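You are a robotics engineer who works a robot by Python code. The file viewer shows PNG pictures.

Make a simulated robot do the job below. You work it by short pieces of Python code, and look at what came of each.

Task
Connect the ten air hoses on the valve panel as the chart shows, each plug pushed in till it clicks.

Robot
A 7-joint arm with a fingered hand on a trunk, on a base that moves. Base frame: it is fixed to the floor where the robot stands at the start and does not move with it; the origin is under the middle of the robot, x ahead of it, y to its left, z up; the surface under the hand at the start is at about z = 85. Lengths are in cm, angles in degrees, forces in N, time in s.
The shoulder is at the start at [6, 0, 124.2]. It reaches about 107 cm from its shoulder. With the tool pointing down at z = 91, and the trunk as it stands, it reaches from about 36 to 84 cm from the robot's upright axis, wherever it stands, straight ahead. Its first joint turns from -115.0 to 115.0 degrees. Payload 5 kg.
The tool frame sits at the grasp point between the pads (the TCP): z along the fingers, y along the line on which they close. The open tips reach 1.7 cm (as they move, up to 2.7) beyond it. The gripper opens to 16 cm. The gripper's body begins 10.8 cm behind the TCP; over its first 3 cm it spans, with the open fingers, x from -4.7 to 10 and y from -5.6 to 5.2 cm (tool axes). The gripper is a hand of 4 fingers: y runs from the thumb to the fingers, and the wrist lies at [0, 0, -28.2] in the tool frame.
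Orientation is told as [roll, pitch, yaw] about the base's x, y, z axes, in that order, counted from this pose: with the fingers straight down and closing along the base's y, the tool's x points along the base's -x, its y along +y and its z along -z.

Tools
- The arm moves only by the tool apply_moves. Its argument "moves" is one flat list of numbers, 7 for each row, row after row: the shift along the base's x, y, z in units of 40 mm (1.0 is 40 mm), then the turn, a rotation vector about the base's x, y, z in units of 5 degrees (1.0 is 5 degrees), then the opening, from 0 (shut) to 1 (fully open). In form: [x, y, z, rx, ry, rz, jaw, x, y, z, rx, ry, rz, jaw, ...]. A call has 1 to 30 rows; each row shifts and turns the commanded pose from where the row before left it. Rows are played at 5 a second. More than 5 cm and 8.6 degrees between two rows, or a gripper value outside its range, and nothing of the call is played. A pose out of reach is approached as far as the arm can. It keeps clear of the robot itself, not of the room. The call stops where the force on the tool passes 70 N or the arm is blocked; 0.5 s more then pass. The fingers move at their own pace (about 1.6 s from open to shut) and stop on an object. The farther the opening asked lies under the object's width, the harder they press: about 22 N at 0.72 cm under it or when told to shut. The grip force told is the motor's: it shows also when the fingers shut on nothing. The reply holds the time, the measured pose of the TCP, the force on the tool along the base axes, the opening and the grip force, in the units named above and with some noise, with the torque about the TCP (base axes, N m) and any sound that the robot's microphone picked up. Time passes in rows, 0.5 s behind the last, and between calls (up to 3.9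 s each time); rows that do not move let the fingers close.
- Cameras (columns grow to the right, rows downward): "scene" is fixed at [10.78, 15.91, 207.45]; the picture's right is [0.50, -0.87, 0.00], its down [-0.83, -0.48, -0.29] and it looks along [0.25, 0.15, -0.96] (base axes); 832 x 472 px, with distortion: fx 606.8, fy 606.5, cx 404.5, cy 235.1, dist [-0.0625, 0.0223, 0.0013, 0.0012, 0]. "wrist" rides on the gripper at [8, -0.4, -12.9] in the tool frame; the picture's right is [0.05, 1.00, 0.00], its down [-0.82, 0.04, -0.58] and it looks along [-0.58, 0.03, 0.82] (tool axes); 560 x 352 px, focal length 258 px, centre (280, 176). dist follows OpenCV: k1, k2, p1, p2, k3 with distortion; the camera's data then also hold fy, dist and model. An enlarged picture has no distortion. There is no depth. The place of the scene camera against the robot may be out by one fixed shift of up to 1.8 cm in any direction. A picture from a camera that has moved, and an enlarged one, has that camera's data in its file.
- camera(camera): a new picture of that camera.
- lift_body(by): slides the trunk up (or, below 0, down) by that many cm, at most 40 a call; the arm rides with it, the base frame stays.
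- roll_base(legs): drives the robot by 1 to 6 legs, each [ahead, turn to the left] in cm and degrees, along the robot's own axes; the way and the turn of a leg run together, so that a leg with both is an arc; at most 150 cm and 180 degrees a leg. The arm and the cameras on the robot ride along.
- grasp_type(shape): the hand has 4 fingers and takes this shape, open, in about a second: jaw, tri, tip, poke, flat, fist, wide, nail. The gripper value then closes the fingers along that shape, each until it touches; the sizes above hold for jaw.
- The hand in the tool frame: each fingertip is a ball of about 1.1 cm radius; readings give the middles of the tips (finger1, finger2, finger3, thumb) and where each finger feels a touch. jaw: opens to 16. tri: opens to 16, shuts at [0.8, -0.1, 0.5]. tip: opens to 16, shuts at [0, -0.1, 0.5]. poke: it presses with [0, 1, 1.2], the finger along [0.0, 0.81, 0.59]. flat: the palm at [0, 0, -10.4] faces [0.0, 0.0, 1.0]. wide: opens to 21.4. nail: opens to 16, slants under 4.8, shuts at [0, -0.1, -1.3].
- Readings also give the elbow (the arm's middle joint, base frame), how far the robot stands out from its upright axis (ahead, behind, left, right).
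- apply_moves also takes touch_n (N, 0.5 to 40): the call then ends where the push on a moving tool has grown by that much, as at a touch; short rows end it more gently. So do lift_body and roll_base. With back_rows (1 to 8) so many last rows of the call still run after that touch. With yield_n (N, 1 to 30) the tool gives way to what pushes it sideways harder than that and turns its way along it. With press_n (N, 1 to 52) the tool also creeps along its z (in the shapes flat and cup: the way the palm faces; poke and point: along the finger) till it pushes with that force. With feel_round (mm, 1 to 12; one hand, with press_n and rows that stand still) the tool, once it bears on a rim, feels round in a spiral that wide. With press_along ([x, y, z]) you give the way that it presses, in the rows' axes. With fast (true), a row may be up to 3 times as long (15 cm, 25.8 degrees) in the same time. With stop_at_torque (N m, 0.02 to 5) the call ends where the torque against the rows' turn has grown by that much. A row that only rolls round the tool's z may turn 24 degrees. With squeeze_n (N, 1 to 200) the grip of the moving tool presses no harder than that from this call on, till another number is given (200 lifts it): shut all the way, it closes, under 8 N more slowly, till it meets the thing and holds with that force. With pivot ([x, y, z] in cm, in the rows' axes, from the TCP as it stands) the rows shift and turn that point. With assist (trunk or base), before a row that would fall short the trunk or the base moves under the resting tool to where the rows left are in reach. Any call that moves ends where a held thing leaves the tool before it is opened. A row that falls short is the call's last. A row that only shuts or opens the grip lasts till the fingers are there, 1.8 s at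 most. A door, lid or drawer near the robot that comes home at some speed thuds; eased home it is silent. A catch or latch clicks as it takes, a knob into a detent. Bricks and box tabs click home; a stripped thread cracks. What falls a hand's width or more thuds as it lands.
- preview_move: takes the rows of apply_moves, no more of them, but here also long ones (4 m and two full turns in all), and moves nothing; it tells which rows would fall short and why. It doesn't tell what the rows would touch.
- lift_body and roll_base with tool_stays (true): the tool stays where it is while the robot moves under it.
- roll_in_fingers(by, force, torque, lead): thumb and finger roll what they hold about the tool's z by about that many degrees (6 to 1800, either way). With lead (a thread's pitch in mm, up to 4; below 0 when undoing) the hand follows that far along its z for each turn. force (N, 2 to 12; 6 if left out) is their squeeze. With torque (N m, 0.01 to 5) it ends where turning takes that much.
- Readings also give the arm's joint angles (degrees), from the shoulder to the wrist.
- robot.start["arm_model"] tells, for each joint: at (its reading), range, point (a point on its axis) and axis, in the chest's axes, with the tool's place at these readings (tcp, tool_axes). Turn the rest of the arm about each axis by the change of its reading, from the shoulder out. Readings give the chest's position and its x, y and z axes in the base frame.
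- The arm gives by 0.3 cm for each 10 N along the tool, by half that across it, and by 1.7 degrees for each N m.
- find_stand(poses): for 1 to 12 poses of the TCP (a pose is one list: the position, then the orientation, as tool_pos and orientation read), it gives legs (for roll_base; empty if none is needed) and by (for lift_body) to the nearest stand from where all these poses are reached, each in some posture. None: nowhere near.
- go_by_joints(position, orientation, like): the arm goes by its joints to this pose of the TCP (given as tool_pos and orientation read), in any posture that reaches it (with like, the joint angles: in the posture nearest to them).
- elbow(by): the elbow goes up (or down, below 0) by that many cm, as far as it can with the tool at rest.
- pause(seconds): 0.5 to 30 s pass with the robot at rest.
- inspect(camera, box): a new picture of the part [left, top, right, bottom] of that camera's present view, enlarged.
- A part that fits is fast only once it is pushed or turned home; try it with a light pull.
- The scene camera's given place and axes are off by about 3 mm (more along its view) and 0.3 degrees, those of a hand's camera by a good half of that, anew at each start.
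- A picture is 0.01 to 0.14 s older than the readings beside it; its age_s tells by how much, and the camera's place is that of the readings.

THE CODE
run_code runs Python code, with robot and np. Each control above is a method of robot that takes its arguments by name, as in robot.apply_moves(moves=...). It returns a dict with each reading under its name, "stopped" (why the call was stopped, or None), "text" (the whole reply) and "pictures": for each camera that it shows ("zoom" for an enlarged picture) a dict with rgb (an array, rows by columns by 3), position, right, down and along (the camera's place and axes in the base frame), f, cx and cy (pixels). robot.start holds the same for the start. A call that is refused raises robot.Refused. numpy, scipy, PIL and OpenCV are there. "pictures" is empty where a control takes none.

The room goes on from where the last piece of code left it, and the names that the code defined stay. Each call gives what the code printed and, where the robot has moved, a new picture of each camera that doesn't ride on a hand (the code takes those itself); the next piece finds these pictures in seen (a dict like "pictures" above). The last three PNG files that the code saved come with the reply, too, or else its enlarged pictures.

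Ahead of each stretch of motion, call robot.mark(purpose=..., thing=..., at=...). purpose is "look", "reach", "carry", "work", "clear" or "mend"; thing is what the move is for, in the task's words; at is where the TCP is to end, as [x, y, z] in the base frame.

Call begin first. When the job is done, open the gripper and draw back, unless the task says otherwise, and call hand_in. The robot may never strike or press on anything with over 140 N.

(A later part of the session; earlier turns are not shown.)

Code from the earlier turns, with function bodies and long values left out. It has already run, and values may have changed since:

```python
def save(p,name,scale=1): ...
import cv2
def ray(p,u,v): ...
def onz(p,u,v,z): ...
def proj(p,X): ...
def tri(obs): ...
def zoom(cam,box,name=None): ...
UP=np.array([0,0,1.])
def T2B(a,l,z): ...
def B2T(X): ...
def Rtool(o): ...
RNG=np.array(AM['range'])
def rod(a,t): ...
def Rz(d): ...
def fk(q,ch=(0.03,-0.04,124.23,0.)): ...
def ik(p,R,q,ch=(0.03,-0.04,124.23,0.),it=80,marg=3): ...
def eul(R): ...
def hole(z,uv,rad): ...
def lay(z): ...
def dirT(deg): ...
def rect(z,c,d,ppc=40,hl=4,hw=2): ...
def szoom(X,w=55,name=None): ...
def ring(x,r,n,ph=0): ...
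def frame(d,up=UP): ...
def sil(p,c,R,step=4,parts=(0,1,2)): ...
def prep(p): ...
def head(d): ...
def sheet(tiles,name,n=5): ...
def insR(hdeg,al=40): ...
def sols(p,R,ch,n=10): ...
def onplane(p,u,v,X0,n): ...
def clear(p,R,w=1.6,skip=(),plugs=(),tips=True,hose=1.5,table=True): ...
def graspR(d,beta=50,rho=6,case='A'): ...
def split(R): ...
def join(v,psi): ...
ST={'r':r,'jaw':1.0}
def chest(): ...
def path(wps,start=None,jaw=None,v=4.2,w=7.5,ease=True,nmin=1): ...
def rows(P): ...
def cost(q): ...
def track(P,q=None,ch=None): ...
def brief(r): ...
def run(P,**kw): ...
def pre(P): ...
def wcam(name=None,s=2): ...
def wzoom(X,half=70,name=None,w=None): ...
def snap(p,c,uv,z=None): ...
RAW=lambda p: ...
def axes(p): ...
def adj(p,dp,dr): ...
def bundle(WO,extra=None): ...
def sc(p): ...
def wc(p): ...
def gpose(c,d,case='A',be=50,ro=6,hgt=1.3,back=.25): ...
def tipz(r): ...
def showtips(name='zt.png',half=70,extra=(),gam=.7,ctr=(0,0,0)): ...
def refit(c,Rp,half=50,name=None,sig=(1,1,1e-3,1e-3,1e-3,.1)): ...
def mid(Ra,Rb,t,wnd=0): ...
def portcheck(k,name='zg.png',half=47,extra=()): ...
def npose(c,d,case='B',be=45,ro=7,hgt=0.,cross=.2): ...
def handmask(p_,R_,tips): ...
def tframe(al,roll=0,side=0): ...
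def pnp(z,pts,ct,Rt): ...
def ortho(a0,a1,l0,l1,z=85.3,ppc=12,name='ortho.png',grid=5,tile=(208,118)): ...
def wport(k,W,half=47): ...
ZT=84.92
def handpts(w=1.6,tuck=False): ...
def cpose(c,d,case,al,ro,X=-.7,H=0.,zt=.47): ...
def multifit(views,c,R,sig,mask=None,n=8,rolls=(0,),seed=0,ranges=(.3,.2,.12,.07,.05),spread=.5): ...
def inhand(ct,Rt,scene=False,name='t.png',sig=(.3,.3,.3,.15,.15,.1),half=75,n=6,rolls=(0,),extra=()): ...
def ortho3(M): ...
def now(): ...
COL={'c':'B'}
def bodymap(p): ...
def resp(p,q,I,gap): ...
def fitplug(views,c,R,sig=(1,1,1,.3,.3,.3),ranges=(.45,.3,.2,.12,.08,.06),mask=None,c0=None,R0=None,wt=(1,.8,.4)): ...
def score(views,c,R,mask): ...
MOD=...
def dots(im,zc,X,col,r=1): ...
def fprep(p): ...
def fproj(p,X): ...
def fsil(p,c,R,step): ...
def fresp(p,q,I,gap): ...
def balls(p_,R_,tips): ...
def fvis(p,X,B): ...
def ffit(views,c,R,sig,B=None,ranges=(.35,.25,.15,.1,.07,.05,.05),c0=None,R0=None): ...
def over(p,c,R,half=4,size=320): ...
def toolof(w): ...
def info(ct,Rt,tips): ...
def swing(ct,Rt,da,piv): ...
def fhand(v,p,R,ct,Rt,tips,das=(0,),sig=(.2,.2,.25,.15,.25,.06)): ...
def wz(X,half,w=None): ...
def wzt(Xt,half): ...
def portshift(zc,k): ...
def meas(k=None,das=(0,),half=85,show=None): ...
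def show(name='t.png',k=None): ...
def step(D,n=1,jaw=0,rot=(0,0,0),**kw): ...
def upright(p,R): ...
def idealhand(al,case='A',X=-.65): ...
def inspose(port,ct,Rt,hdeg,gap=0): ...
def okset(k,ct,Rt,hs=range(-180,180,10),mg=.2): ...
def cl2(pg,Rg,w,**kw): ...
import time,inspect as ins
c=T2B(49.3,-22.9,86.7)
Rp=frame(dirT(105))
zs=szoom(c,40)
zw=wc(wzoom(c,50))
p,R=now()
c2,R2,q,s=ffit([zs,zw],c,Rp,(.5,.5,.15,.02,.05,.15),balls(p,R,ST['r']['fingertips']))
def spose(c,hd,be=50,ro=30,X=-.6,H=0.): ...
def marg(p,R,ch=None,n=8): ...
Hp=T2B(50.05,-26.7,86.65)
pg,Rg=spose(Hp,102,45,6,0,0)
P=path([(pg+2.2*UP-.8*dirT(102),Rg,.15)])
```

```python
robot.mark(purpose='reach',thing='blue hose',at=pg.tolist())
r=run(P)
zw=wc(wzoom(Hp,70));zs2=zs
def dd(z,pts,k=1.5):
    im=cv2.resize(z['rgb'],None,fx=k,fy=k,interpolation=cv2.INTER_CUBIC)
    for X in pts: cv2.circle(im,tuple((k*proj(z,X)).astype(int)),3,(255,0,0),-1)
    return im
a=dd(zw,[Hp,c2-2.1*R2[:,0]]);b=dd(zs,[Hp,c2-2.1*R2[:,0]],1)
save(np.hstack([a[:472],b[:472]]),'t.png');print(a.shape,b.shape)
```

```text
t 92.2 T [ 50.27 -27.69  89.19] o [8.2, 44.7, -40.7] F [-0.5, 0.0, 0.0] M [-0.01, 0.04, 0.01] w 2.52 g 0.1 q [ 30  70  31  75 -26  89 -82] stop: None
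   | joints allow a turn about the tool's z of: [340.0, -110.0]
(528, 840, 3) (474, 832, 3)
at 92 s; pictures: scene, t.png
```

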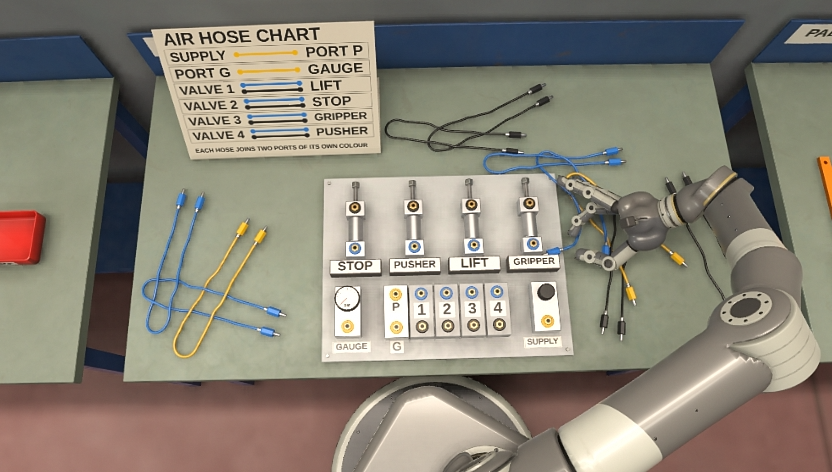

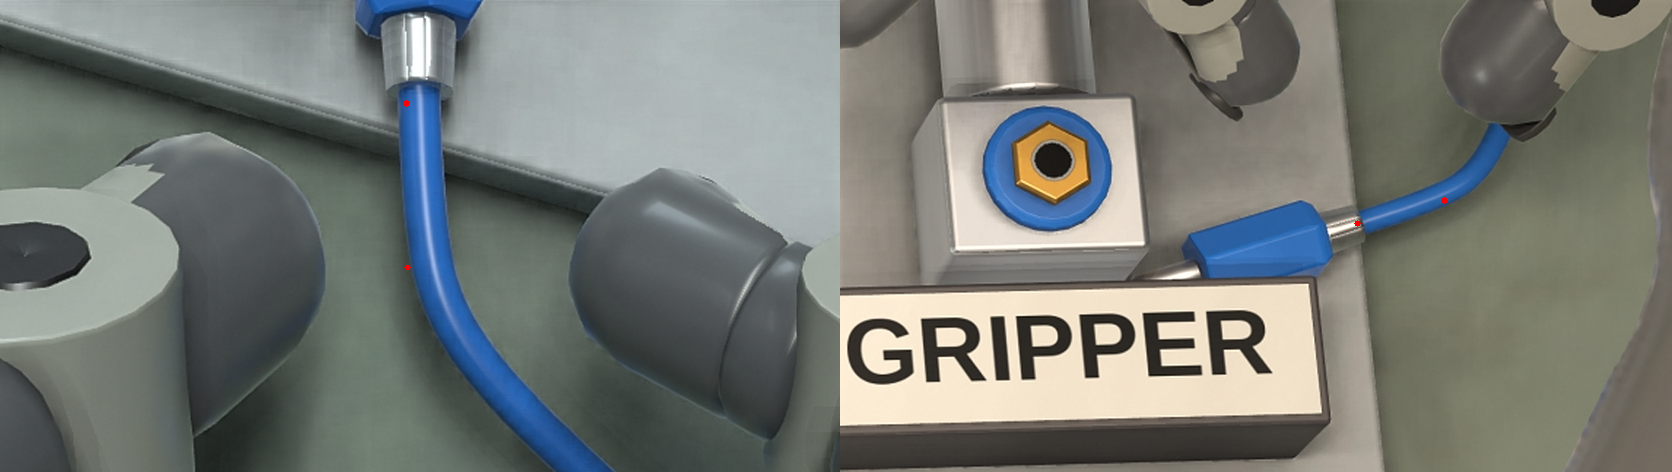

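```python
Hp=T2B(50.25,-26.6,86.75)
pg,Rg=spose(Hp,102,45,6,0,0)
P=path([(pg,Rg,.12)],v=1.3);r=run(P,touch_n=8)
r=step([0,0,0],1,0,squeeze_n=10);brief(r)
showtips('t.png',110)
```

```text
t 93.5 T [ 50.26 -27.14  87.16] o [8.9, 45.1, -40.5] F [0.0, -0.6, 5.0] M [-0.04, 0.09, 0.03] w 1.83 g 0.1 q [ 30  72  30  75 -25  86 -82] stop: None
   | touch: [-, -, -, [-0.7, -2.37, 1.92]]
   | joints allow a turn about the tool's z of: [340.0, -110.0]
t 94.8 T [ 50.26 -27.14  87.14] o [8.8, 45.1, -40.5] F [-0.7, -1.8, 5.6] M [-0.04, 0.1, 0.06] w 0.0 g 9.8 q [ 30  72  30  75 -25  86 -82] stop: None
   | mean force: [-0.61, -1.1, 4.85]
   | touch: [-, -, -, [-0.77, -1.7, 2.0]]
   | joints allow a turn about the tool's z of: [340.0, -110.0]
at 95 s; pictures: scene, t.png
```

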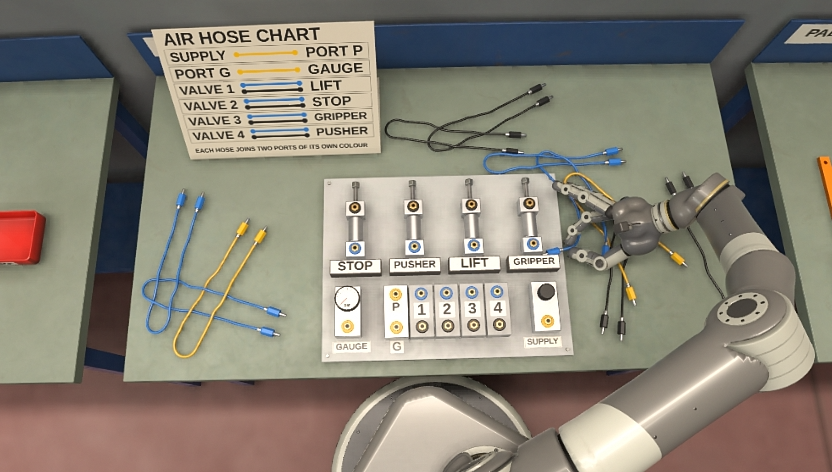

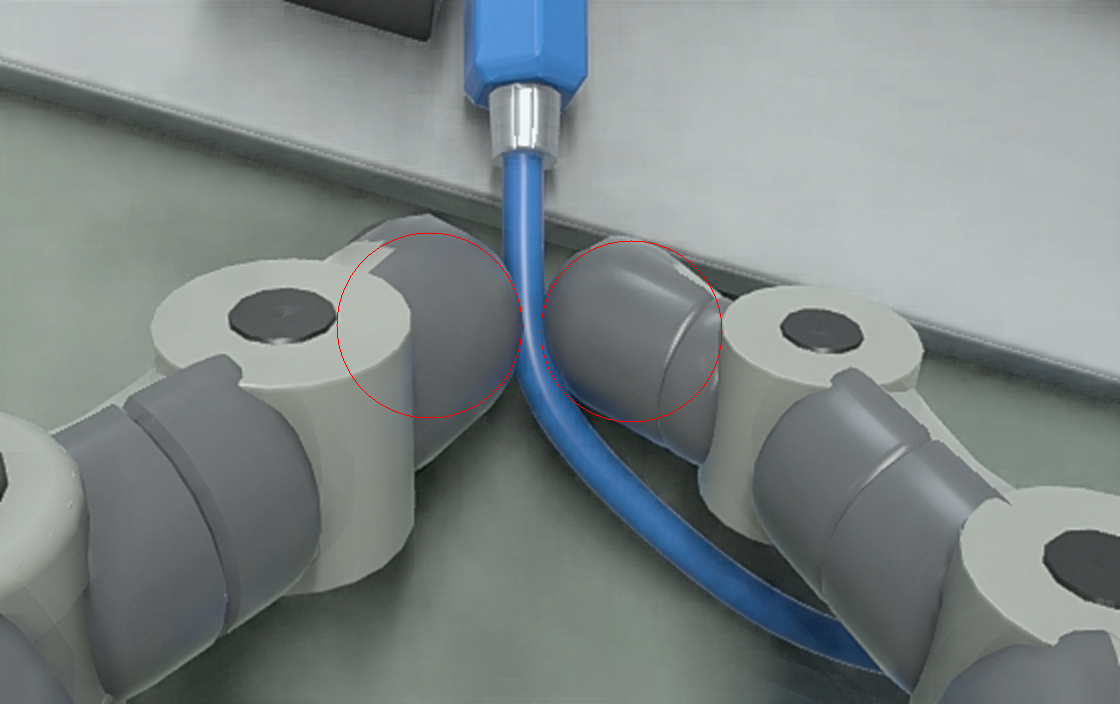

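```python
from scipy import ndimage as ndi
def ridge(z,col='B'):
    COL['c']=col;m=fprep(z)[...,0]>30;return ndi.distance_transform_edt(m)-ndi.distance_transform_edt(~m)
Dw,Ds=ridge(zw),ridge(zs)
for v in range(70,310,25):
    u=Dw[v].argmax();zz=np.arange(84.9,88,.05);X=np.array([onz(zw,u,v,z) for z in zz]);uv=proj(zs,X)
    s=ndi.map_coordinates(Ds,[uv[:,1],uv[:,0]],order=1);b=s>s.max()-1;x=X[b].mean(0)
    print(v,B2T(x),'spread',round(np.ptp(zz[b]),2),'dia',round(2*Dw[v,u]*((x-zw['position'])@zw['along'])/zw['f'],3))
print(ST['r']['fingertips'],tipz(ST['r']))
```

```text
70 [ 49.7  -24.09  84.93] spread 0.05 dia 0.559
95 [ 49.84 -24.57  84.9 ] spread 0.0 dia 0.579
120 [ 49.98 -25.42  86.02] spread 0.35 dia 0.548
145 [ 50.16 -25.66  85.35] spread 0.4 dia 0.534
170 [ 50.22 -26.82  87.9 ] spread 0.1 dia 0.473
195 [ 50.43 -27.13  87.65] spread 0.1 dia 0.479
220 [ 50.75 -27.42  87.37] spread 0.15 dia 0.477
245 [ 51.15 -27.7   87.15] spread 0.1 dia 0.477
270 [ 51.71 -27.87  86.42] spread 0.15 dia 0.497
295 [ 52.38 -28.03  85.57] spread 0.55 dia 0.521
[[3.06, 12.17, -1.3], [-0.05, 1.0, 0.7], [-3.03, 12.3, -1.41], [0.06, -1.41, 0.44]] [91.53 86.72 87.31 86.72]
at 95 s; pictures: none, as the robot has not moved
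```

```python
robot.mark(purpose='carry',thing='blue hose',at=T2B(25.8,-38,87.2).tolist())
r=step(-2.5*dirT(102)+.8*UP,2,0);brief(r)
showtips('t.png',140)
```

```text
t 95.7 T [ 50.81 -29.57  87.71] o [9.0, 44.9, -40.4] F [0.5, 0.2, -1.1] M [0.03, 0.0, 0.03] w 0.0 g 5.3 q [ 30  73  30  70 -27  91 -84] stop: None
   | joints allow a turn about the tool's z of: [340.0, -100.0]
at 96 s; pictures: scene, t.png
```

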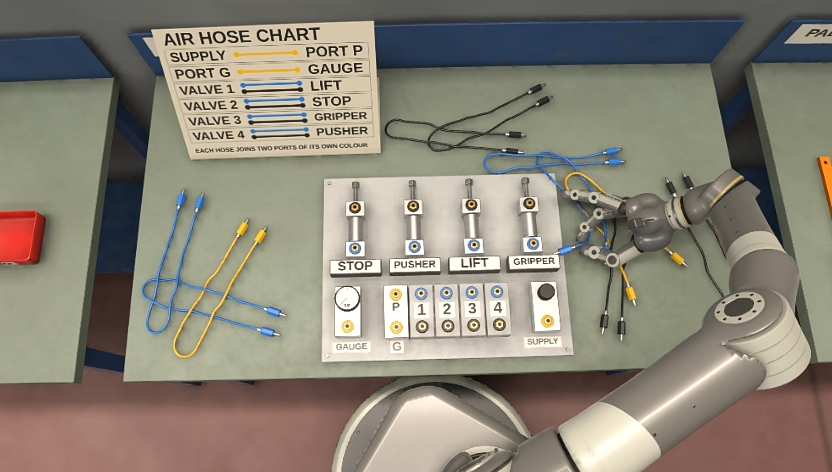

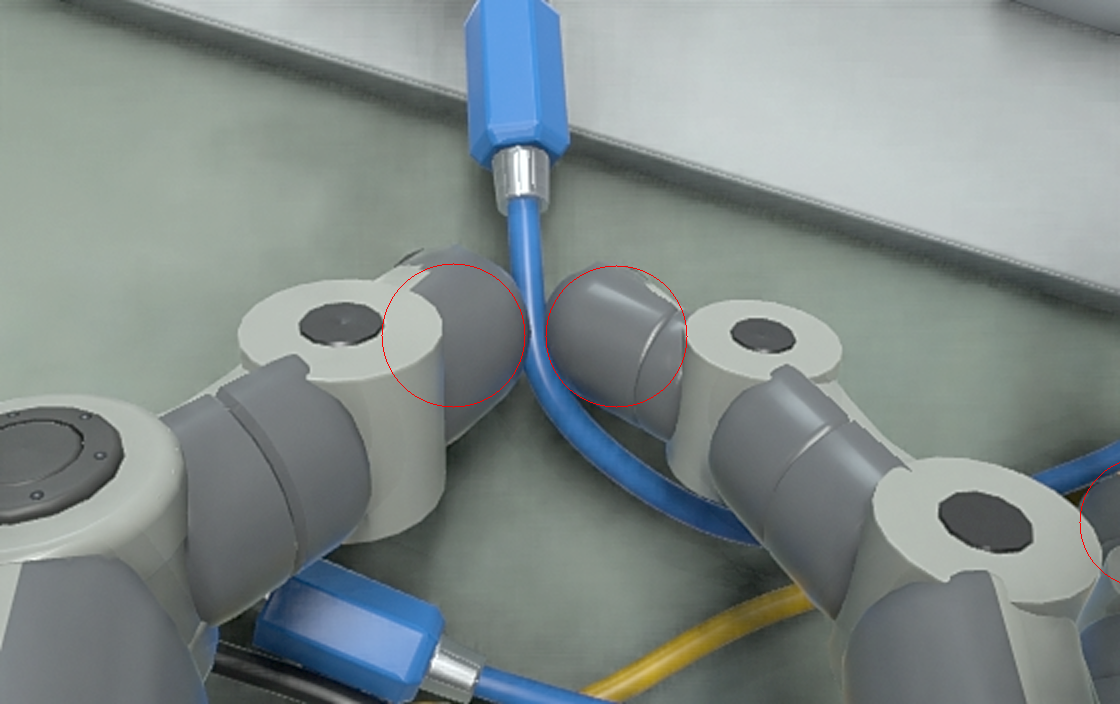

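```python
ortho(58,80,-42,-6,ppc=30,name='ortho.png')
```

```text
at 96 s; pictures: ortho.png
```

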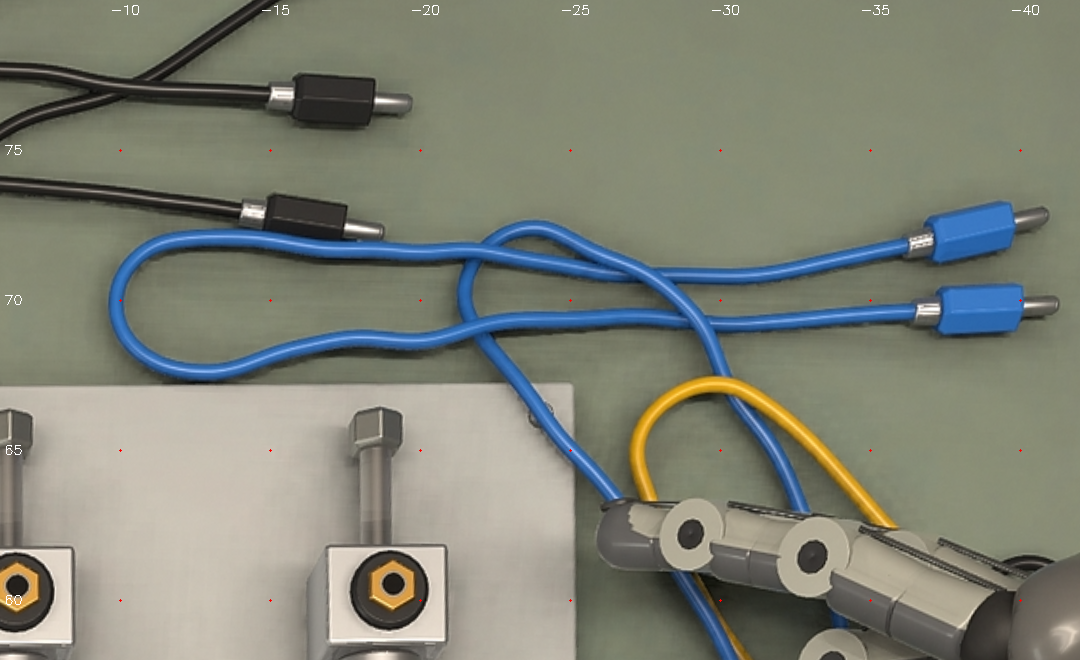

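```python
W=[spose(T2B(48,-34,90),98,45,8,0),spose(T2B(30,-35,90),92,45,12,0),spose(T2B(25.9,-34.5,87.6),90,45,14,0)]
P=path([(*w,0) for w in W],v=3)
print(len(P),[cl2(p,R,.4)[0] for p,R,j in P[::3]],track(P)[1:],pre(P))
r=run(P)
w=wcam('w.png',2)
```

```text
12 [(0.4, 'T', [-3, 10, 0]), (3.3, 'T', [-1, -2, 2]), (3.3, 'T', [-1, -2, 2]), (3.2, 'T', [-1, -2, 2])] (np.float64(0.0011550118601944485), array([ 58.38,  75.21, 119.06,  48.  , 138.93,  70.03,  64.75])) every row is in reach
t 98.4 T [ 25.78 -34.95  87.88] o [19.2, 43.4, -45.3] F [0.4, -0.1, -0.3] M [0.0, 0.0, 0.05] w 0.0 g 4.5 q [ 63  62  28  99 -23  76 -97] stop: None
   | joints allow a turn about the tool's z of: [360.0, -100.0]
at 98 s; pictures: scene, w.png
```

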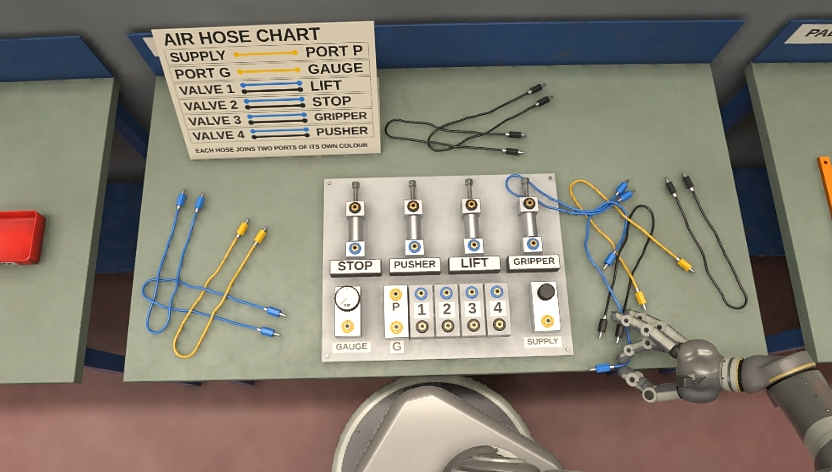

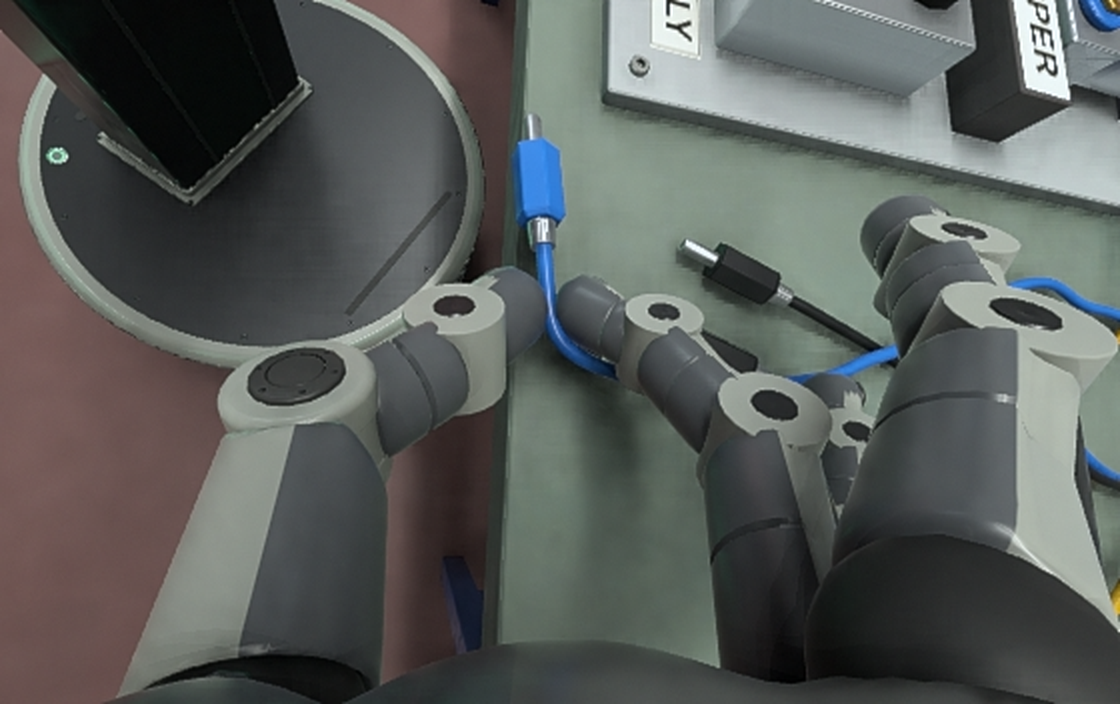

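```python
COL['c']='B';p,R=now();c=p+R@np.array([0,-.15,.47])+3.9*dirT(92)
zw=wc(wzoom(c,70));c2,R2,q,s=ffit([zw],c,frame(dirT(92)),(.5,.5,.5,.3,.15,.15),balls(p,R,ST['r']['fingertips']))
print(B2T(c2),head(R2[:,0]),R2[2,0],q,s)
W_=wc(w)
def edgeprof(z,l,a0=23.5,a1=26.5):
    aa=np.arange(a0,a1,.05);X=np.array([[T2B(a,l+dl,ZT) for a in aa] for dl in np.linspace(-.5,.5,9)]);uv=proj(z,X).astype(np.float32)
    return aa,cv2.remap(z['rgb'].astype(np.float32),uv[...,0],uv[...,1],cv2.INTER_LINEAR).mean(0)
for l in (-26,-36,-39):
    z=wc(wzoom(T2B(25,l,ZT),47));aa,pr=edgeprof(z,l);print(l,[(round(a,2),int(g)) for a,g in zip(aa[10:46:2],pr[10:46:2,1])])
save(over(zw,c2,R2,4,500),'t.png')
```

```text
[ 25.4  -30.39  86.96] 96.20833163482216 -0.09053572821823534 0.7988165680473372 3.6961755752563477
-26 [(np.float64(24.0), 51), (np.float64(24.1), 51), (np.float64(24.2), 52), (np.float64(24.3), 52), (np.float64(24.4), 50), (np.float64(24.5), 49), (np.float64(24.6), 48), (np.float64(24.7), 66), (np.float64(24.8), 67), (np.float64(24.9), 64), (np.float64(25.0), 67), (np.float64(25.1), 85), (np.float64(25.2), 108), (np.float64(25.3), 130), (np.float64(25.4), 139), (np.float64(25.5), 135), (np.float64(25.6), 132), (np.float64(25.7), 135)]
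-36 [(np.float64(24.0), 119), (np.float64(24.1), 120), (np.float64(24.2), 119), (np.float64(24.3), 119), (np.float64(24.4), 119), (np.float64(24.5), 118), (np.float64(24.6), 117), (np.float64(24.7), 115), (np.float64(24.8), 114), (np.float64(24.9), 104), (np.float64(25.0), 76), (np.float64(25.1), 50), (np.float64(25.2), 61), (np.float64(25.3), 61), (np.float64(25.4), 69), (np.float64(25.5), 71), (np.float64(25.6), 74), (np.float64(25.7), 77)]
-39 [(np.float64(24.0), 35), (np.float64(24.1), 36), (np.float64(24.2), 38), (np.float64(24.3), 38), (np.float64(24.4), 40), (np.float64(24.5), 40), (np.float64(24.6), 39), (np.float64(24.7), 44), (np.float64(24.8), 45), (np.float64(24.9), 45), (np.float64(25.0), 44), (np.float64(25.1), 44), (np.float64(25.2), 83), (np.float64(25.3), 94), (np.float64(25.4), 113), (np.float64(25.5), 109), (np.float64(25.6), 109), (np.float64(25.7), 108)]
at 99 s; pictures: t.png
```

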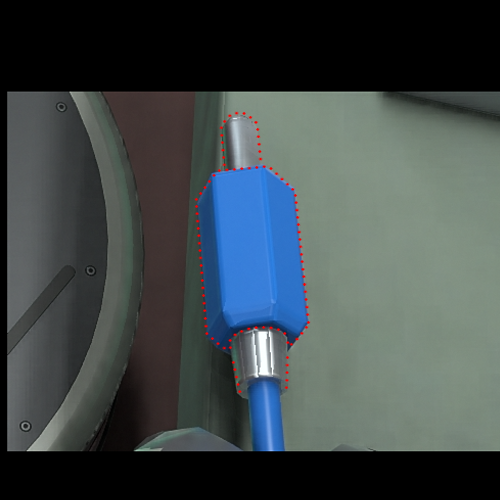

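```python
pg,Rg=spose(T2B(25.5,-34.5,86.35),83,45,16,0)
print(cl2(pg,Rg,.4)[:2])
P=path([(pg,Rg,0)],v=.8,w=4);P.append((pg,Rg,.17));r=run(P)
def onflat(c,hd,half=60,z=85.62,scene=True,name=None,sz=.03,hs=(0,)):
    """fit a plug that lies flat"""
    p,R=now();V=[wc(wzoom(c,half))]+([szoom(c,40)] if scene else []);B=balls(p,R,ST['r']['fingertips']);c=np.array([c[0],c[1],z])
    o=max((ffit(V,c,frame(dirT(hd+h)),(.6,.6,sz,.03,.03,.2),B,ranges=(.6,.45,.35,.25,.15,.1,.07,.05)) for h in hs),key=lambda o:o[3])
    print('plug',B2T(o[0]),'hd %.1f q %.2f s %.1f'%(head(o[1][:,0]),o[2],o[3]))
    if name: sheet([over(v,o[0],o[1],4,400) for v in V],name)
    return o[0],o[1]
c2,R2=onflat(T2B(25.6,-30.5,85.62),90,name='t.png',hs=(-10,0,10))
```

```text
[(0.1, 'T', [0, -1, 0]), (8.1, 'b0', [1, 1, 2])]
t 100.4 T [ 25.18 -34.7   86.61] o [22.3, 43.0, -49.9] F [0.3, 0.6, -1.1] M [0.01, 0.05, 0.0] w 3.0 g 0.1 q [ 68  63  28 102 -18  70 -96] stop: None
   | joints allow a turn about the tool's z of: [360.0, -100.0]
plug [ 24.88 -30.69  85.62] hd 89.1 q 0.15 s 0.5
at 100 s; pictures: scene, t.png
```

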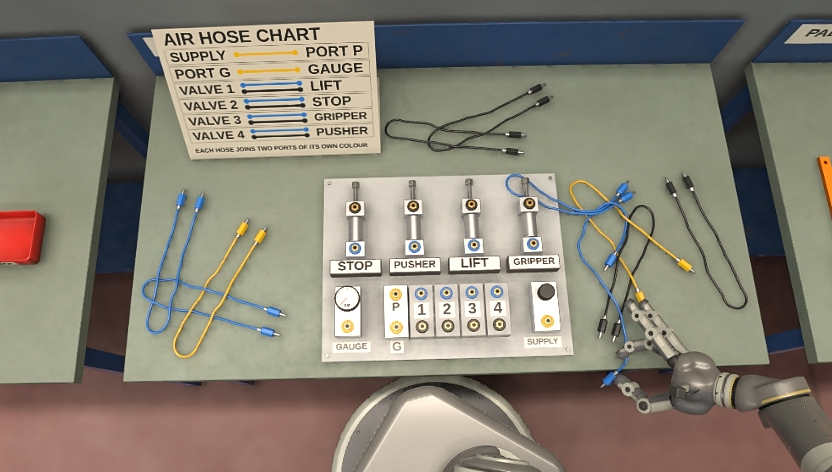

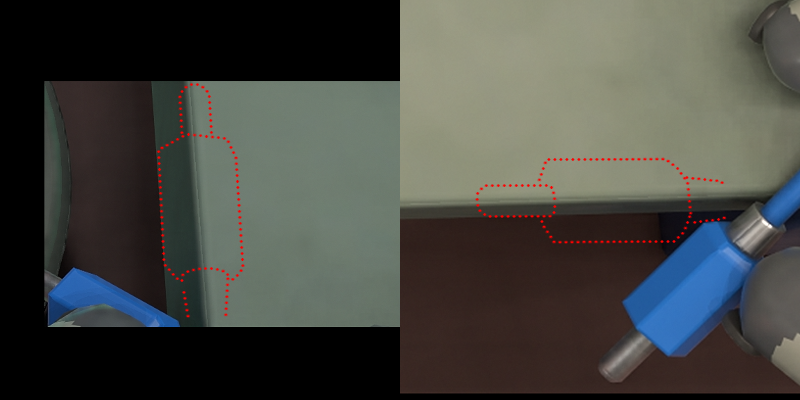

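```python
w=wcam('w.png',1.5);p,R=now();B=balls(p,R,ST['r']['fingertips'])
c=T2B(23.2,-32.3,84.8);V=[wc(wzoom(c,70)),szoom(c,40)]
res=[]
for dz in (0,-.8):
  for dr in (10,30,45):
    for ro in (0,20,40):
        d=dirT(140)*np.cos(np.radians(dr))-UP*np.sin(np.radians(dr));c0=onz(V[1],*proj(V[1],c),84.8+dz)
        res.append(ffit(V,c0,frame(d)@rod(np.array([1.,0,0]),np.radians(ro)),(1,1,1,.3,.3,.3),B,ranges=(.8,.6,.45,.35,.25,.15,.1,.07,.05)))
res.sort(key=lambda o:-o[3])
for o in res[:5]: print(B2T(o[0]),'hd %.0f droop %.0f roll %.0f'%(head(o[1][:,0]),-np.degrees(np.arcsin(o[1][2,0])),np.degrees(np.arctan2(o[1][2,1],o[1][2,2]))),o[2:])
c2,R2=res[0][:2];sheet([over(v,c2,R2,4,400) for v in V],'t.png')
```

```text
[ 23.28 -32.61  84.2 ] hd 137 droop 32 roll -4 (0.8432203389830508, 4.195439338684082)
[ 23.28 -32.61  84.2 ] hd 137 droop 32 roll -4 (0.8432203389830508, 4.192403793334961)
[ 23.28 -32.61  84.2 ] hd 137 droop 32 roll -4 (0.8432203389830508, 4.189263343811035)
[ 23.28 -32.61  84.2 ] hd 137 droop 32 roll -4 (0.8354430379746836, 4.177748680114746)
[ 23.28 -32.61  84.2 ] hd 137 droop 32 roll -4 (0.8396624472573839, 4.175264358520508)
at 101 s; pictures: w.png, t.png
```

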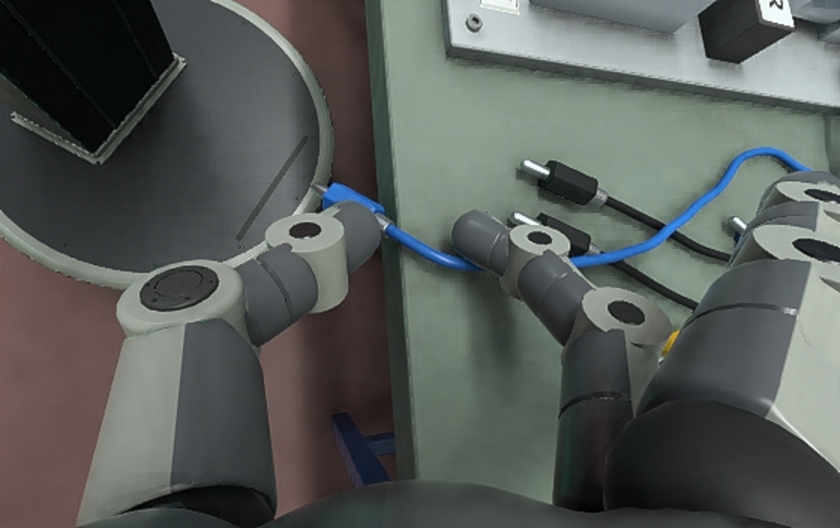

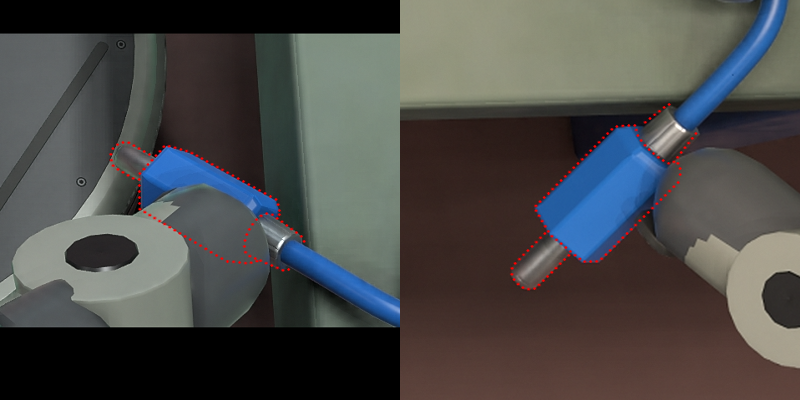

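```python
BOXT=(25.1,95,-64.5,65.2,ZT)
def apose(c,Rp,al,ro,X=-.6,H=0.,yaw=0):
    """tip pinch (camera on the pin's side) on a plug in any pose; ro>0: finger side up"""
    d=Rp[:,0];F=frame(d);a=np.radians(al);z=np.cos(a)*d-np.sin(a)*F[:,2];x=np.sin(a)*d+np.cos(a)*F[:,2];R=np.c_[x,np.cross(z,x),z]
    Q=rod(d,-np.radians(ro));n=Q@F[:,2];R=rod(n,np.radians(yaw))@Q@R
    return c+X*d+H*n-R@np.array([0,-.15,.47]),R
print(apose(c2,R2,40,30)[1][:,1])
for al in (35,45):
  for ro in (30,45,60,75,90):
    print(al,ro,[(X,yw,cl2(*apose(c2,R2,al,ro,X,0,yw),1.4)[0][0],cl2(*apose(c2,R2,al,ro,X,0,yw),2.4)[0][0]) for X in (-.6,-.2) for yw in (0,15)],cl2(*apose(c2,R2,al,ro),2.4)[0][2],int(marg(*apose(c2,R2,al,ro))))
```

```text
[-0.08  0.9   0.42]
35 30 [(-0.6, 0, -0.3, -0.3), (-0.6, 15, -0.6, -0.1), (-0.2, 0, -0.1, -0.2), (-0.2, 15, -0.8, 0.1)] [0, 2, 1] 37
35 45 [(-0.6, 0, 0.2, 0.3), (-0.6, 15, -0.0, -0.1), (-0.2, 0, 0.3, 0.3), (-0.2, 15, 0.1, 0.1)] [0, 2, 1] 44
35 60 [(-0.6, 0, -0.6, -0.6), (-0.6, 15, -0.9, -1.0), (-0.2, 0, -0.3, -0.3), (-0.2, 15, -0.7, -0.9)] [0, -6, -6] 21
35 75 [(-0.6, 0, -1.7, -1.7), (-0.6, 15, -1.6, -1.6), (-0.2, 0, -1.5, -1.5), (-0.2, 15, -1.6, -1.7)] [0, -6, -6] 48
35 90 [(-0.6, 0, -1.7, -1.7), (-0.6, 15, -1.7, -1.7), (-0.2, 0, -1.7, -1.7), (-0.2, 15, -1.7, -1.7)] [0, -6, -6] 43
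45 30 [(-0.6, 0, -0.3, -0.3), (-0.6, 15, -0.1, -0.1), (-0.2, 0, -0.1, -0.3), (-0.2, 15, -0.3, 0.1)] [0, 2, 1] 31
45 45 [(-0.6, 0, 0.2, 0.1), (-0.6, 15, 0.2, 0.2), (-0.2, 0, 0.3, 0.3), (-0.2, 15, 0.5, 0.5)] [-1, 2, 2] 38
45 60 [(-0.6, 0, 0.1, 0.2), (-0.6, 15, -0.3, -0.4), (-0.2, 0, 0.4, 0.4), (-0.2, 15, -0.0, -0.1)] [0, -2, 0] 47
45 75 [(-0.6, 0, -0.7, -0.8), (-0.6, 15, -1.2, -1.3), (-0.2, 0, -0.5, -0.5), (-0.2, 15, -1.0, -1.1)] [0, -6, -6] 49
45 90 [(-0.6, 0, -1.7, -1.7), (-0.6, 15, -1.7, -1.7), (-0.2, 0, -1.7, -1.7), (-0.2, 15, -1.7, -1.7)] [0, -6, -6] 48
at 101 s; pictures: none, as the robot has not moved
```

```python
def plugcl(P,c,Rp,wf=lambda j:16*j-.3):
    o=[]
    for p,R,j in P:
        H=handpts(wf(j));X=p+H[:,:3]@R.T;t=np.clip((X-c)@Rp[:,0],-1.5,1.3);o.append(round(float((np.linalg.norm(X-c-t[:,None]*Rp[:,0],axis=1)-.8-H[:,3]).min()),1))
    return o
pg,Rg=apose(c2,R2,42,44,-.5)
n_=np.cross(Rg[:,1],R2[:,0]);n_*=np.sign(n_[2]);print(B2T(n_),B2T(Rg[:,2]))
pp=pg+2.6*n_-.5*R2[:,0]
P=path([(pp,Rg,.18)])
print(plugcl(P,c2,R2),[cl2(p,R,2.7)[0][0] for p,R,j in P],track(P)[1:],pre(P))
P2=path([(pg,Rg,.16)],start=(pp,Rg),jaw=.18,v=.5);print(plugcl(P2,c2,R2),[cl2(p,R,2.5)[0][0] for p,R,j in P2])
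```

```text
[-0.75 -0.25  0.61] [ 0.04  0.6  -0.8 ]
[-0.5, -0.4, -0.1, 0.2, 0.4, 0.7, 0.9, 1.0, 1.1, 1.3, 1.5, 1.5] [0.9, 1.0, 1.1, 1.3, 1.4, 1.5, 1.6, 1.7, 1.8, 2.0, 2.4, 2.4] (np.float64(0.00010413733156331906), array([ 36.  ,  78.07, 103.82,  39.2 , 115.32,  93.97,  29.2 ])) every row is in reach
[1.5, 1.4, 1.1, 0.8, 0.5, 0.3, 0.2, 0.2] [2.4, 2.2, 2.0, 1.5, 1.1, 0.7, 0.3, 0.2]
at 101 s; pictures: scene
```

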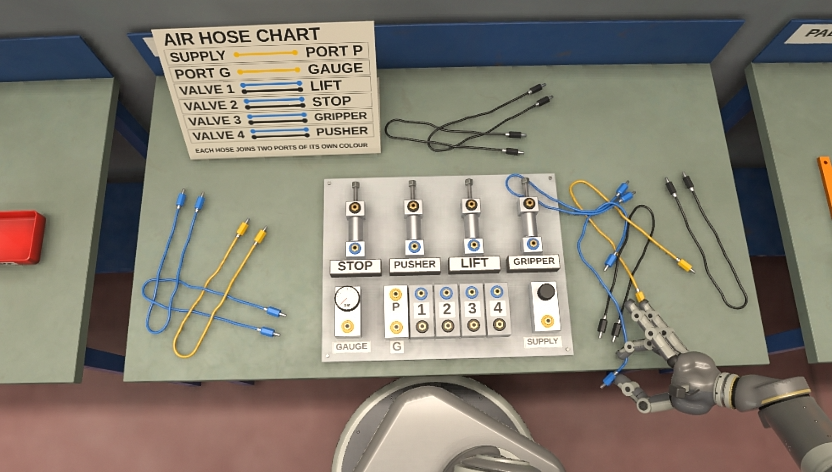

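```python
robot.mark(purpose='reach',thing='blue hose plug',at=pg.tolist())
r=run(P)
def desc(c,Rp): return '%s hd %.0f droop %.0f roll %.0f'%(B2T(c),head(Rp[:,0]),-np.degrees(np.arcsin(Rp[2,0])),(np.degrees(np.arctan2(Rp[2,1],Rp[2,2]))+30)%60-30)
def blob(z,c,rad=3.):
    """middle of the plug's body near c: the thickest spot of its colour"""
    m=fprep(z)[...,0]>30;ppc=z['f']/((c-z['position'])@z['along']);D=cv2.distanceTransform(m.astype(np.uint8),cv2.DIST_L2,3)/ppc
    u,v=proj(z,c);yy,xx=np.mgrid[:m.shape[0],:m.shape[1]];D=D*(np.hypot(xx-u,yy-v)<rad*ppc);k=D>max(.4,D.max()*.75)
    return (xx[k].mean(),yy[k].mean()) if k.any() else (u,v)
def free6(c,Rp,name='t.png',half=70,scene=True,more=(),hs=(-20,0,20),drs=(-15,0,15)):
    p,R=now();B=balls(p,R,ST['r']['fingertips']);V=[wc(wzoom(c,half))]+([szoom(c,40)] if scene else [])+list(more);res=[]
    for c0 in (c,onz(V[0],*blob(V[0],c),c[2]),onz(V[0],*blob(V[0],c),c[2]+.7)):
        for h in hs:
            for dr in drs:
                F=frame(Rp[:,0]);R0=rod(UP,np.radians(h))@rod(F[:,1],np.radians(dr))@Rp
                res.append(ffit(V,c0,R0,(1,1,1,.3,.3,.3),B,ranges=(.7,.5,.35,.25,.15,.1,.07,.05)))
    o=max(res,key=lambda o:o[3]);o=max([o]+[ffit(V,o[0],o[1]@rod(np.array([1.,0,0]),np.radians(ro)),(.5,.5,.5,.3,.3,.3),B) for ro in (-20,20,0)],key=lambda o:o[3])
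    print('plug',desc(*o[:2]),'q %.2f s %.1f'%o[2:])
    if name: sheet([over(v,o[0],o[1],4,360) for v in V],name)
    return o[0],o[1]
c3,R3=free6(c2,R2)
```

```text
t 103.4 T [ 21.96 -34.04  86.65] o [36.9, 5.8, 19.4] F [-0.3, 0.3, -0.4] M [0.0, -0.03, 0.03] w 2.91 g 0.1 q [  72   62   38  107  -43   68 -147] stop: None
   | joints allow a turn about the tool's z of: [360.0, -30.0]
plug [ 23.05 -33.57  83.89] hd 157 droop 38 roll 9 q 0.83 s 3.3
at 103 s; pictures: scene, t.png
```

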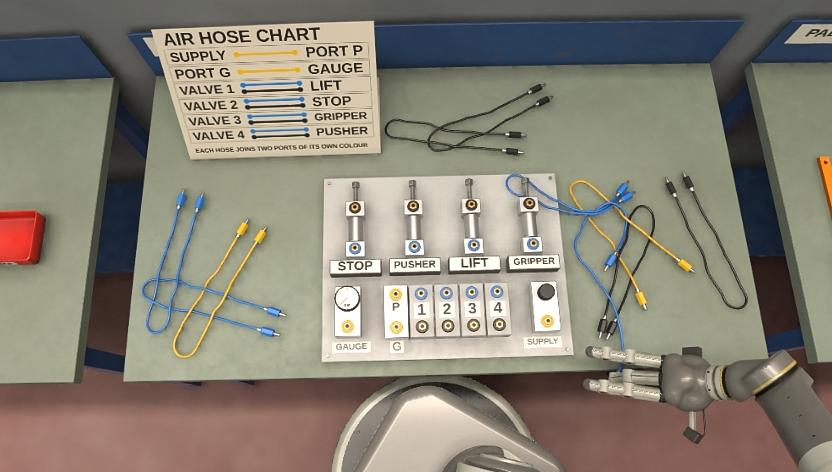

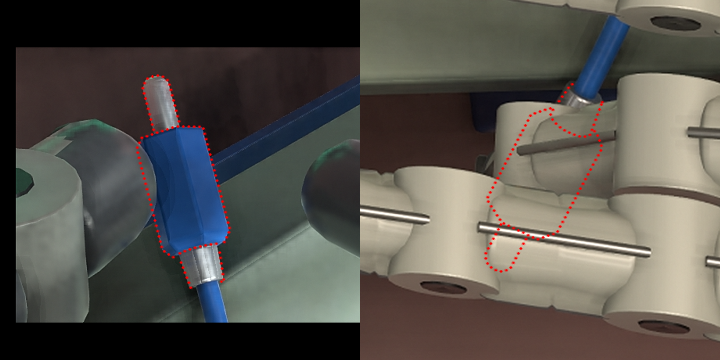

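```python
c4,R4=free6(c3,R3,name=None,scene=False,hs=(0,),drs=(0,))
c3=(c3+c4)/2
for al in (35,42):
  for ro in (15,21,28,35,45):
    print(al,ro,[(X,cl2(*apose(c3,R3,al,ro,X,0),1.4)[0][0],cl2(*apose(c3,R3,al,ro,X,0),2.4)[0][0]) for X in (-.6,-.3)],cl2(*apose(c3,R3,al,ro),2.4)[0][2],int(marg(*apose(c3,R3,al,ro))))
```

```text
plug [ 23.06 -33.57  83.88] hd 157 droop 38 roll 11 q 0.92 s 3.8
35 15 [(-0.6, -1.1, -0.2), (-0.3, -1.1, -0.1)] [0, 3, 0] 29
35 21 [(-0.6, -0.8, 0.2), (-0.3, -0.9, 0.2)] [0, 3, 0] 31
35 28 [(-0.6, -0.0, -0.1), (-0.3, 0.1, 0.0)] [0, -5, -3] 34
35 35 [(-0.6, -0.6, -0.6), (-0.3, -0.4, -0.4)] [0, -5, -3] 38
35 45 [(-0.6, -1.2, -1.3), (-0.3, -1.2, -1.4)] [0, -5, -4] 43
42 15 [(-0.6, -1.1, -0.1), (-0.3, -1.1, 0.0)] [0, 3, 0] 25
42 21 [(-0.6, -0.4, 0.2), (-0.3, -0.6, 0.3)] [0, 2, 1] 27
42 28 [(-0.6, 0.3, 0.3), (-0.3, 0.5, 0.5)] [0, -5, -3] 31
42 35 [(-0.6, -0.2, -0.2), (-0.3, 0.0, -0.0)] [0, -5, -3] 35
42 45 [(-0.6, -0.8, -1.0), (-0.3, -0.8, -0.9)] [0, -5, -4] 10
at 103 s; pictures: 481_zoom.png
```

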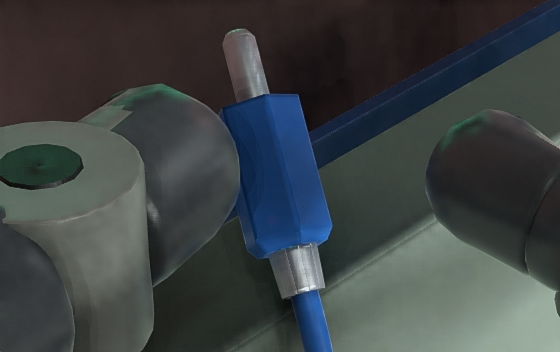

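```python
def nrm(Rg,d): n=np.cross(Rg[:,1],d);return n*np.sign(n[2])/np.linalg.norm(n)
def blank(): save(np.zeros((8,8,3),np.uint8),'t.png')
pg,Rg=apose(c3,R3,42,27,-.5);n_=nrm(Rg,R3[:,0])
P=path([(pg+1.7*n_,Rg,.18),(pg,Rg,.16)],v=1.2,w=6)
print(plugcl(P,c3,R3),[cl2(p,R,2.6)[0][0] for p,R,j in P],track(P)[1:])
r=run(P)
c4,R4=free6(c3,R3,name=None,scene=False,hs=(0,),drs=(0,))
p,R=now();ST['ct'],ST['Rt']=R.T@(c4-p),R.T@R4;print(info(ST['ct'],ST['Rt'],r['fingertips']))
meas();show()
```

```text
[0.8, 0.9, 1.0, 1.0, 0.9, 0.4, 0.2] [2.4, 2.3, 2.2, 2.1, 1.7, 0.8, 0.4] (np.float64(0.018379940338509218), array([ 39.09,  74.49, 105.25,  29.94, 107.22,  97.52,  27.79]))
t 105.0 T [ 23.56 -33.78  84.58] o [20.9, 7.1, 28.2] F [-0.3, -0.6, 0.7] M [0.03, 0.01, 0.0] w 2.45 g 0.0 q [  63   56   36  116  -51   52 -131] stop: None
   | joints allow a turn about the tool's z of: [360.0, -50.0]
plug [ 23.04 -33.58  83.87] hd 157 droop 38 roll 9 q 0.99 s 4.3
c [ 0.27 -0.16  0.81] alpha 41.7 side 0.1 pinch X -0.35 H -0.01
c [ 0.27 -0.16  0.82] alpha 41.7 side 0.3 pinch X -0.35 H -0.01 q 0.99 tilt 52.4
at 105 s; pictures: scene, t.png
```

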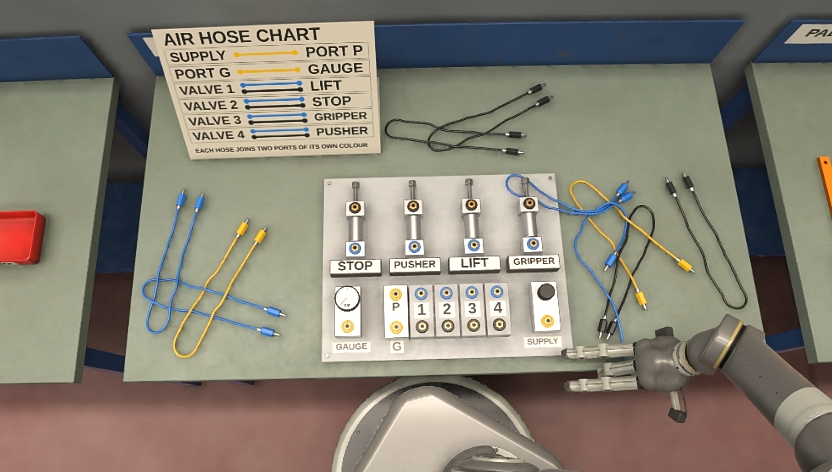

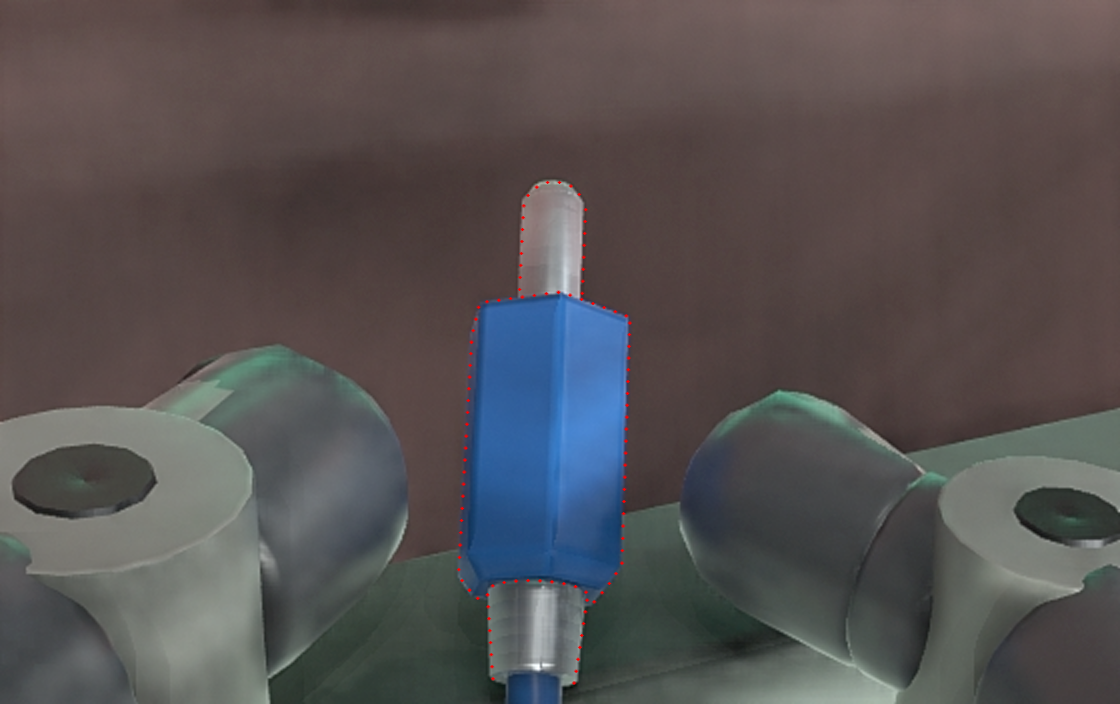

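```python
r=step([0,0,0],1,0,squeeze_n=22);brief(r);meas();show()
def options(k,hs=range(-180,180,20),via=None):
    ct,Rt=ST['ct'],ST['Rt'];st=now();out=[]
    for hd in hs:
        pi,Ri=inspose(k,ct,Rt,hd,-1.4);cl=min(clear(pi,Ri,1.4,skip=[k],hose=1.0)[0],clear(pi+UP,Ri,2.6,skip=[k],hose=1.0)[0])
        if cl[0]<-.6: continue
        v0,p0=split(st[1]);v1,p1=split(Ri);dq=(p1-p0+180)%360-180;o=[]
        for wn in (0,-int(np.sign(dq))):
            if abs(dq+360*wn)>290: continue
            P=carry(k,hd,wn,st,v=8,w=15);Q,e,m=track(P);o.append('w%d turn %d e %.1f m %d j%d'%(wn,dq+360*wn,e,m.min(),m.argmin()+1))
        print(k,hd,cl,o)
def carry(k,hd,wn,st=None,gap=1.0,zc=98,v=4.2,w=7.5,via=None):
    st=now() if st is None else st;pi,Ri=inspose(k,ST['ct'],ST['Rt'],hd,gap);p0,R0=st;T0=B2T(p0);T1=B2T(pi)
    v0,q0=split(R0);v1,q1=split(Ri);dq=(q1-q0+180)%360-180+360*wn
    f=lambda t:join(v0*(1-t)+v1*t,q0+dq*t)
    m=T0*.45+T1*.55 if via is None else np.array([*via,0.]);m[2]=zc
    return path([(p0+4*UP,f(.04),0),(T2B(*(T0*.8+m*.2)[:2],zc-3),f(.25),0),(T2B(*m),f(.6),0),(pi+3*UP,f(.96),0),(pi,Ri,0)],start=st,jaw=0,v=v,w=w)
options('3b')
```

```text
t 106.1 T [ 23.53 -33.78  84.6 ] o [20.9, 7.1, 28.2] F [0.4, -0.4, -0.1] M [0.01, 0.02, 0.03] w 0.86 g 22.3 q [  63   56   36  116  -51   52 -132] stop: None
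   | mean force: [-0.02, 0.03, 0.42]
   | touch: [-, [0.0, 0.81, 0.5], -, [-0.08, -0.61, 0.4]]
   | joints allow a turn about the tool's z of: [360.0, -50.0]
c [0.26 0.02 0.78] alpha 43.0 side 0.3 pinch X -0.39 H 0.01 q 0.99 tilt 53.6 
3b -180 (-0.6, 'box1', [3, 10, 0]) ['w0 turn 4 e 9.2 m 1 j4']
3b -160 (-0.6, 'box1', [3, 10, 0]) ['w0 turn 24 e 6.1 m 1 j4']
3b -140 (-0.6, 'box1', [3, 10, 0]) ['w0 turn 44 e 2.4 m 1 j4']
3b -120 (-0.0, 'box1', [3, 10, 0]) ['w0 turn 64 e 0.0 m 4 j4']
3b -100 (0.3, 'box1', [3, 10, 0]) ['w0 turn 84 e 0.0 m 1 j7', 'w-1 turn -275 e 0.0 m 14 j4']
3b -80 (-0.4, 'box1', [3, 10, 0]) ['w0 turn 104 e 6.7 m 1 j7', 'w-1 turn -255 e 0.0 m 22 j4']
3b -60 (-0.6, 'box1', [3, 10, 0]) ['w0 turn 124 e 14.5 m 1 j7', 'w-1 turn -235 e 0.0 m 26 j4']
3b -40 (0.2, 'box1', [3, 10, 0]) ['w0 turn 144 e 18.4 m 1 j7', 'w-1 turn -215 e 0.0 m 27 j4']
3b 0 (0.9, 'box21', [3, 9, -1]) ['w0 turn -175 e 0.0 m 23 j4', 'w1 turn 184 e 32.3 m 1 j7']
3b 20 (-0.5, 'box21', [3, 10, 0]) ['w0 turn -155 e 0.0 m 19 j4', 'w1 turn 204 e 32.3 m 1 j7']
3b 40 (-0.4, 'box16', [3, 10, 0]) ['w0 turn -135 e 0.0 m 14 j4', 'w1 turn 224 e 23.6 m 1 j4']
3b 60 (-0.6, 'LIb', [3, 9, -1]) ['w0 turn -115 e 0.0 m 8 j4', 'w1 turn 244 e 12.2 m 1 j4']
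3b 80 (-0.6, 'box17', [3, 10, 0]) ['w0 turn -95 e 0.0 m 2 j4', 'w1 turn 264 e 10.9 m 1 j4']
3b 100 (0.3, 'box16', [3, 10, 0]) ['w0 turn -75 e 1.7 m 1 j4', 'w1 turn 284 e 11.7 m 0 j1']
3b 120 (-0.5, 'box11', [3, 10, 0]) ['w0 turn -55 e 4.1 m 1 j4']
3b 140 (-0.4, 'box11', [3, 10, 0]) ['w0 turn -35 e 6.1 m 1 j4']
at 106 s; pictures: scene, t.png
```

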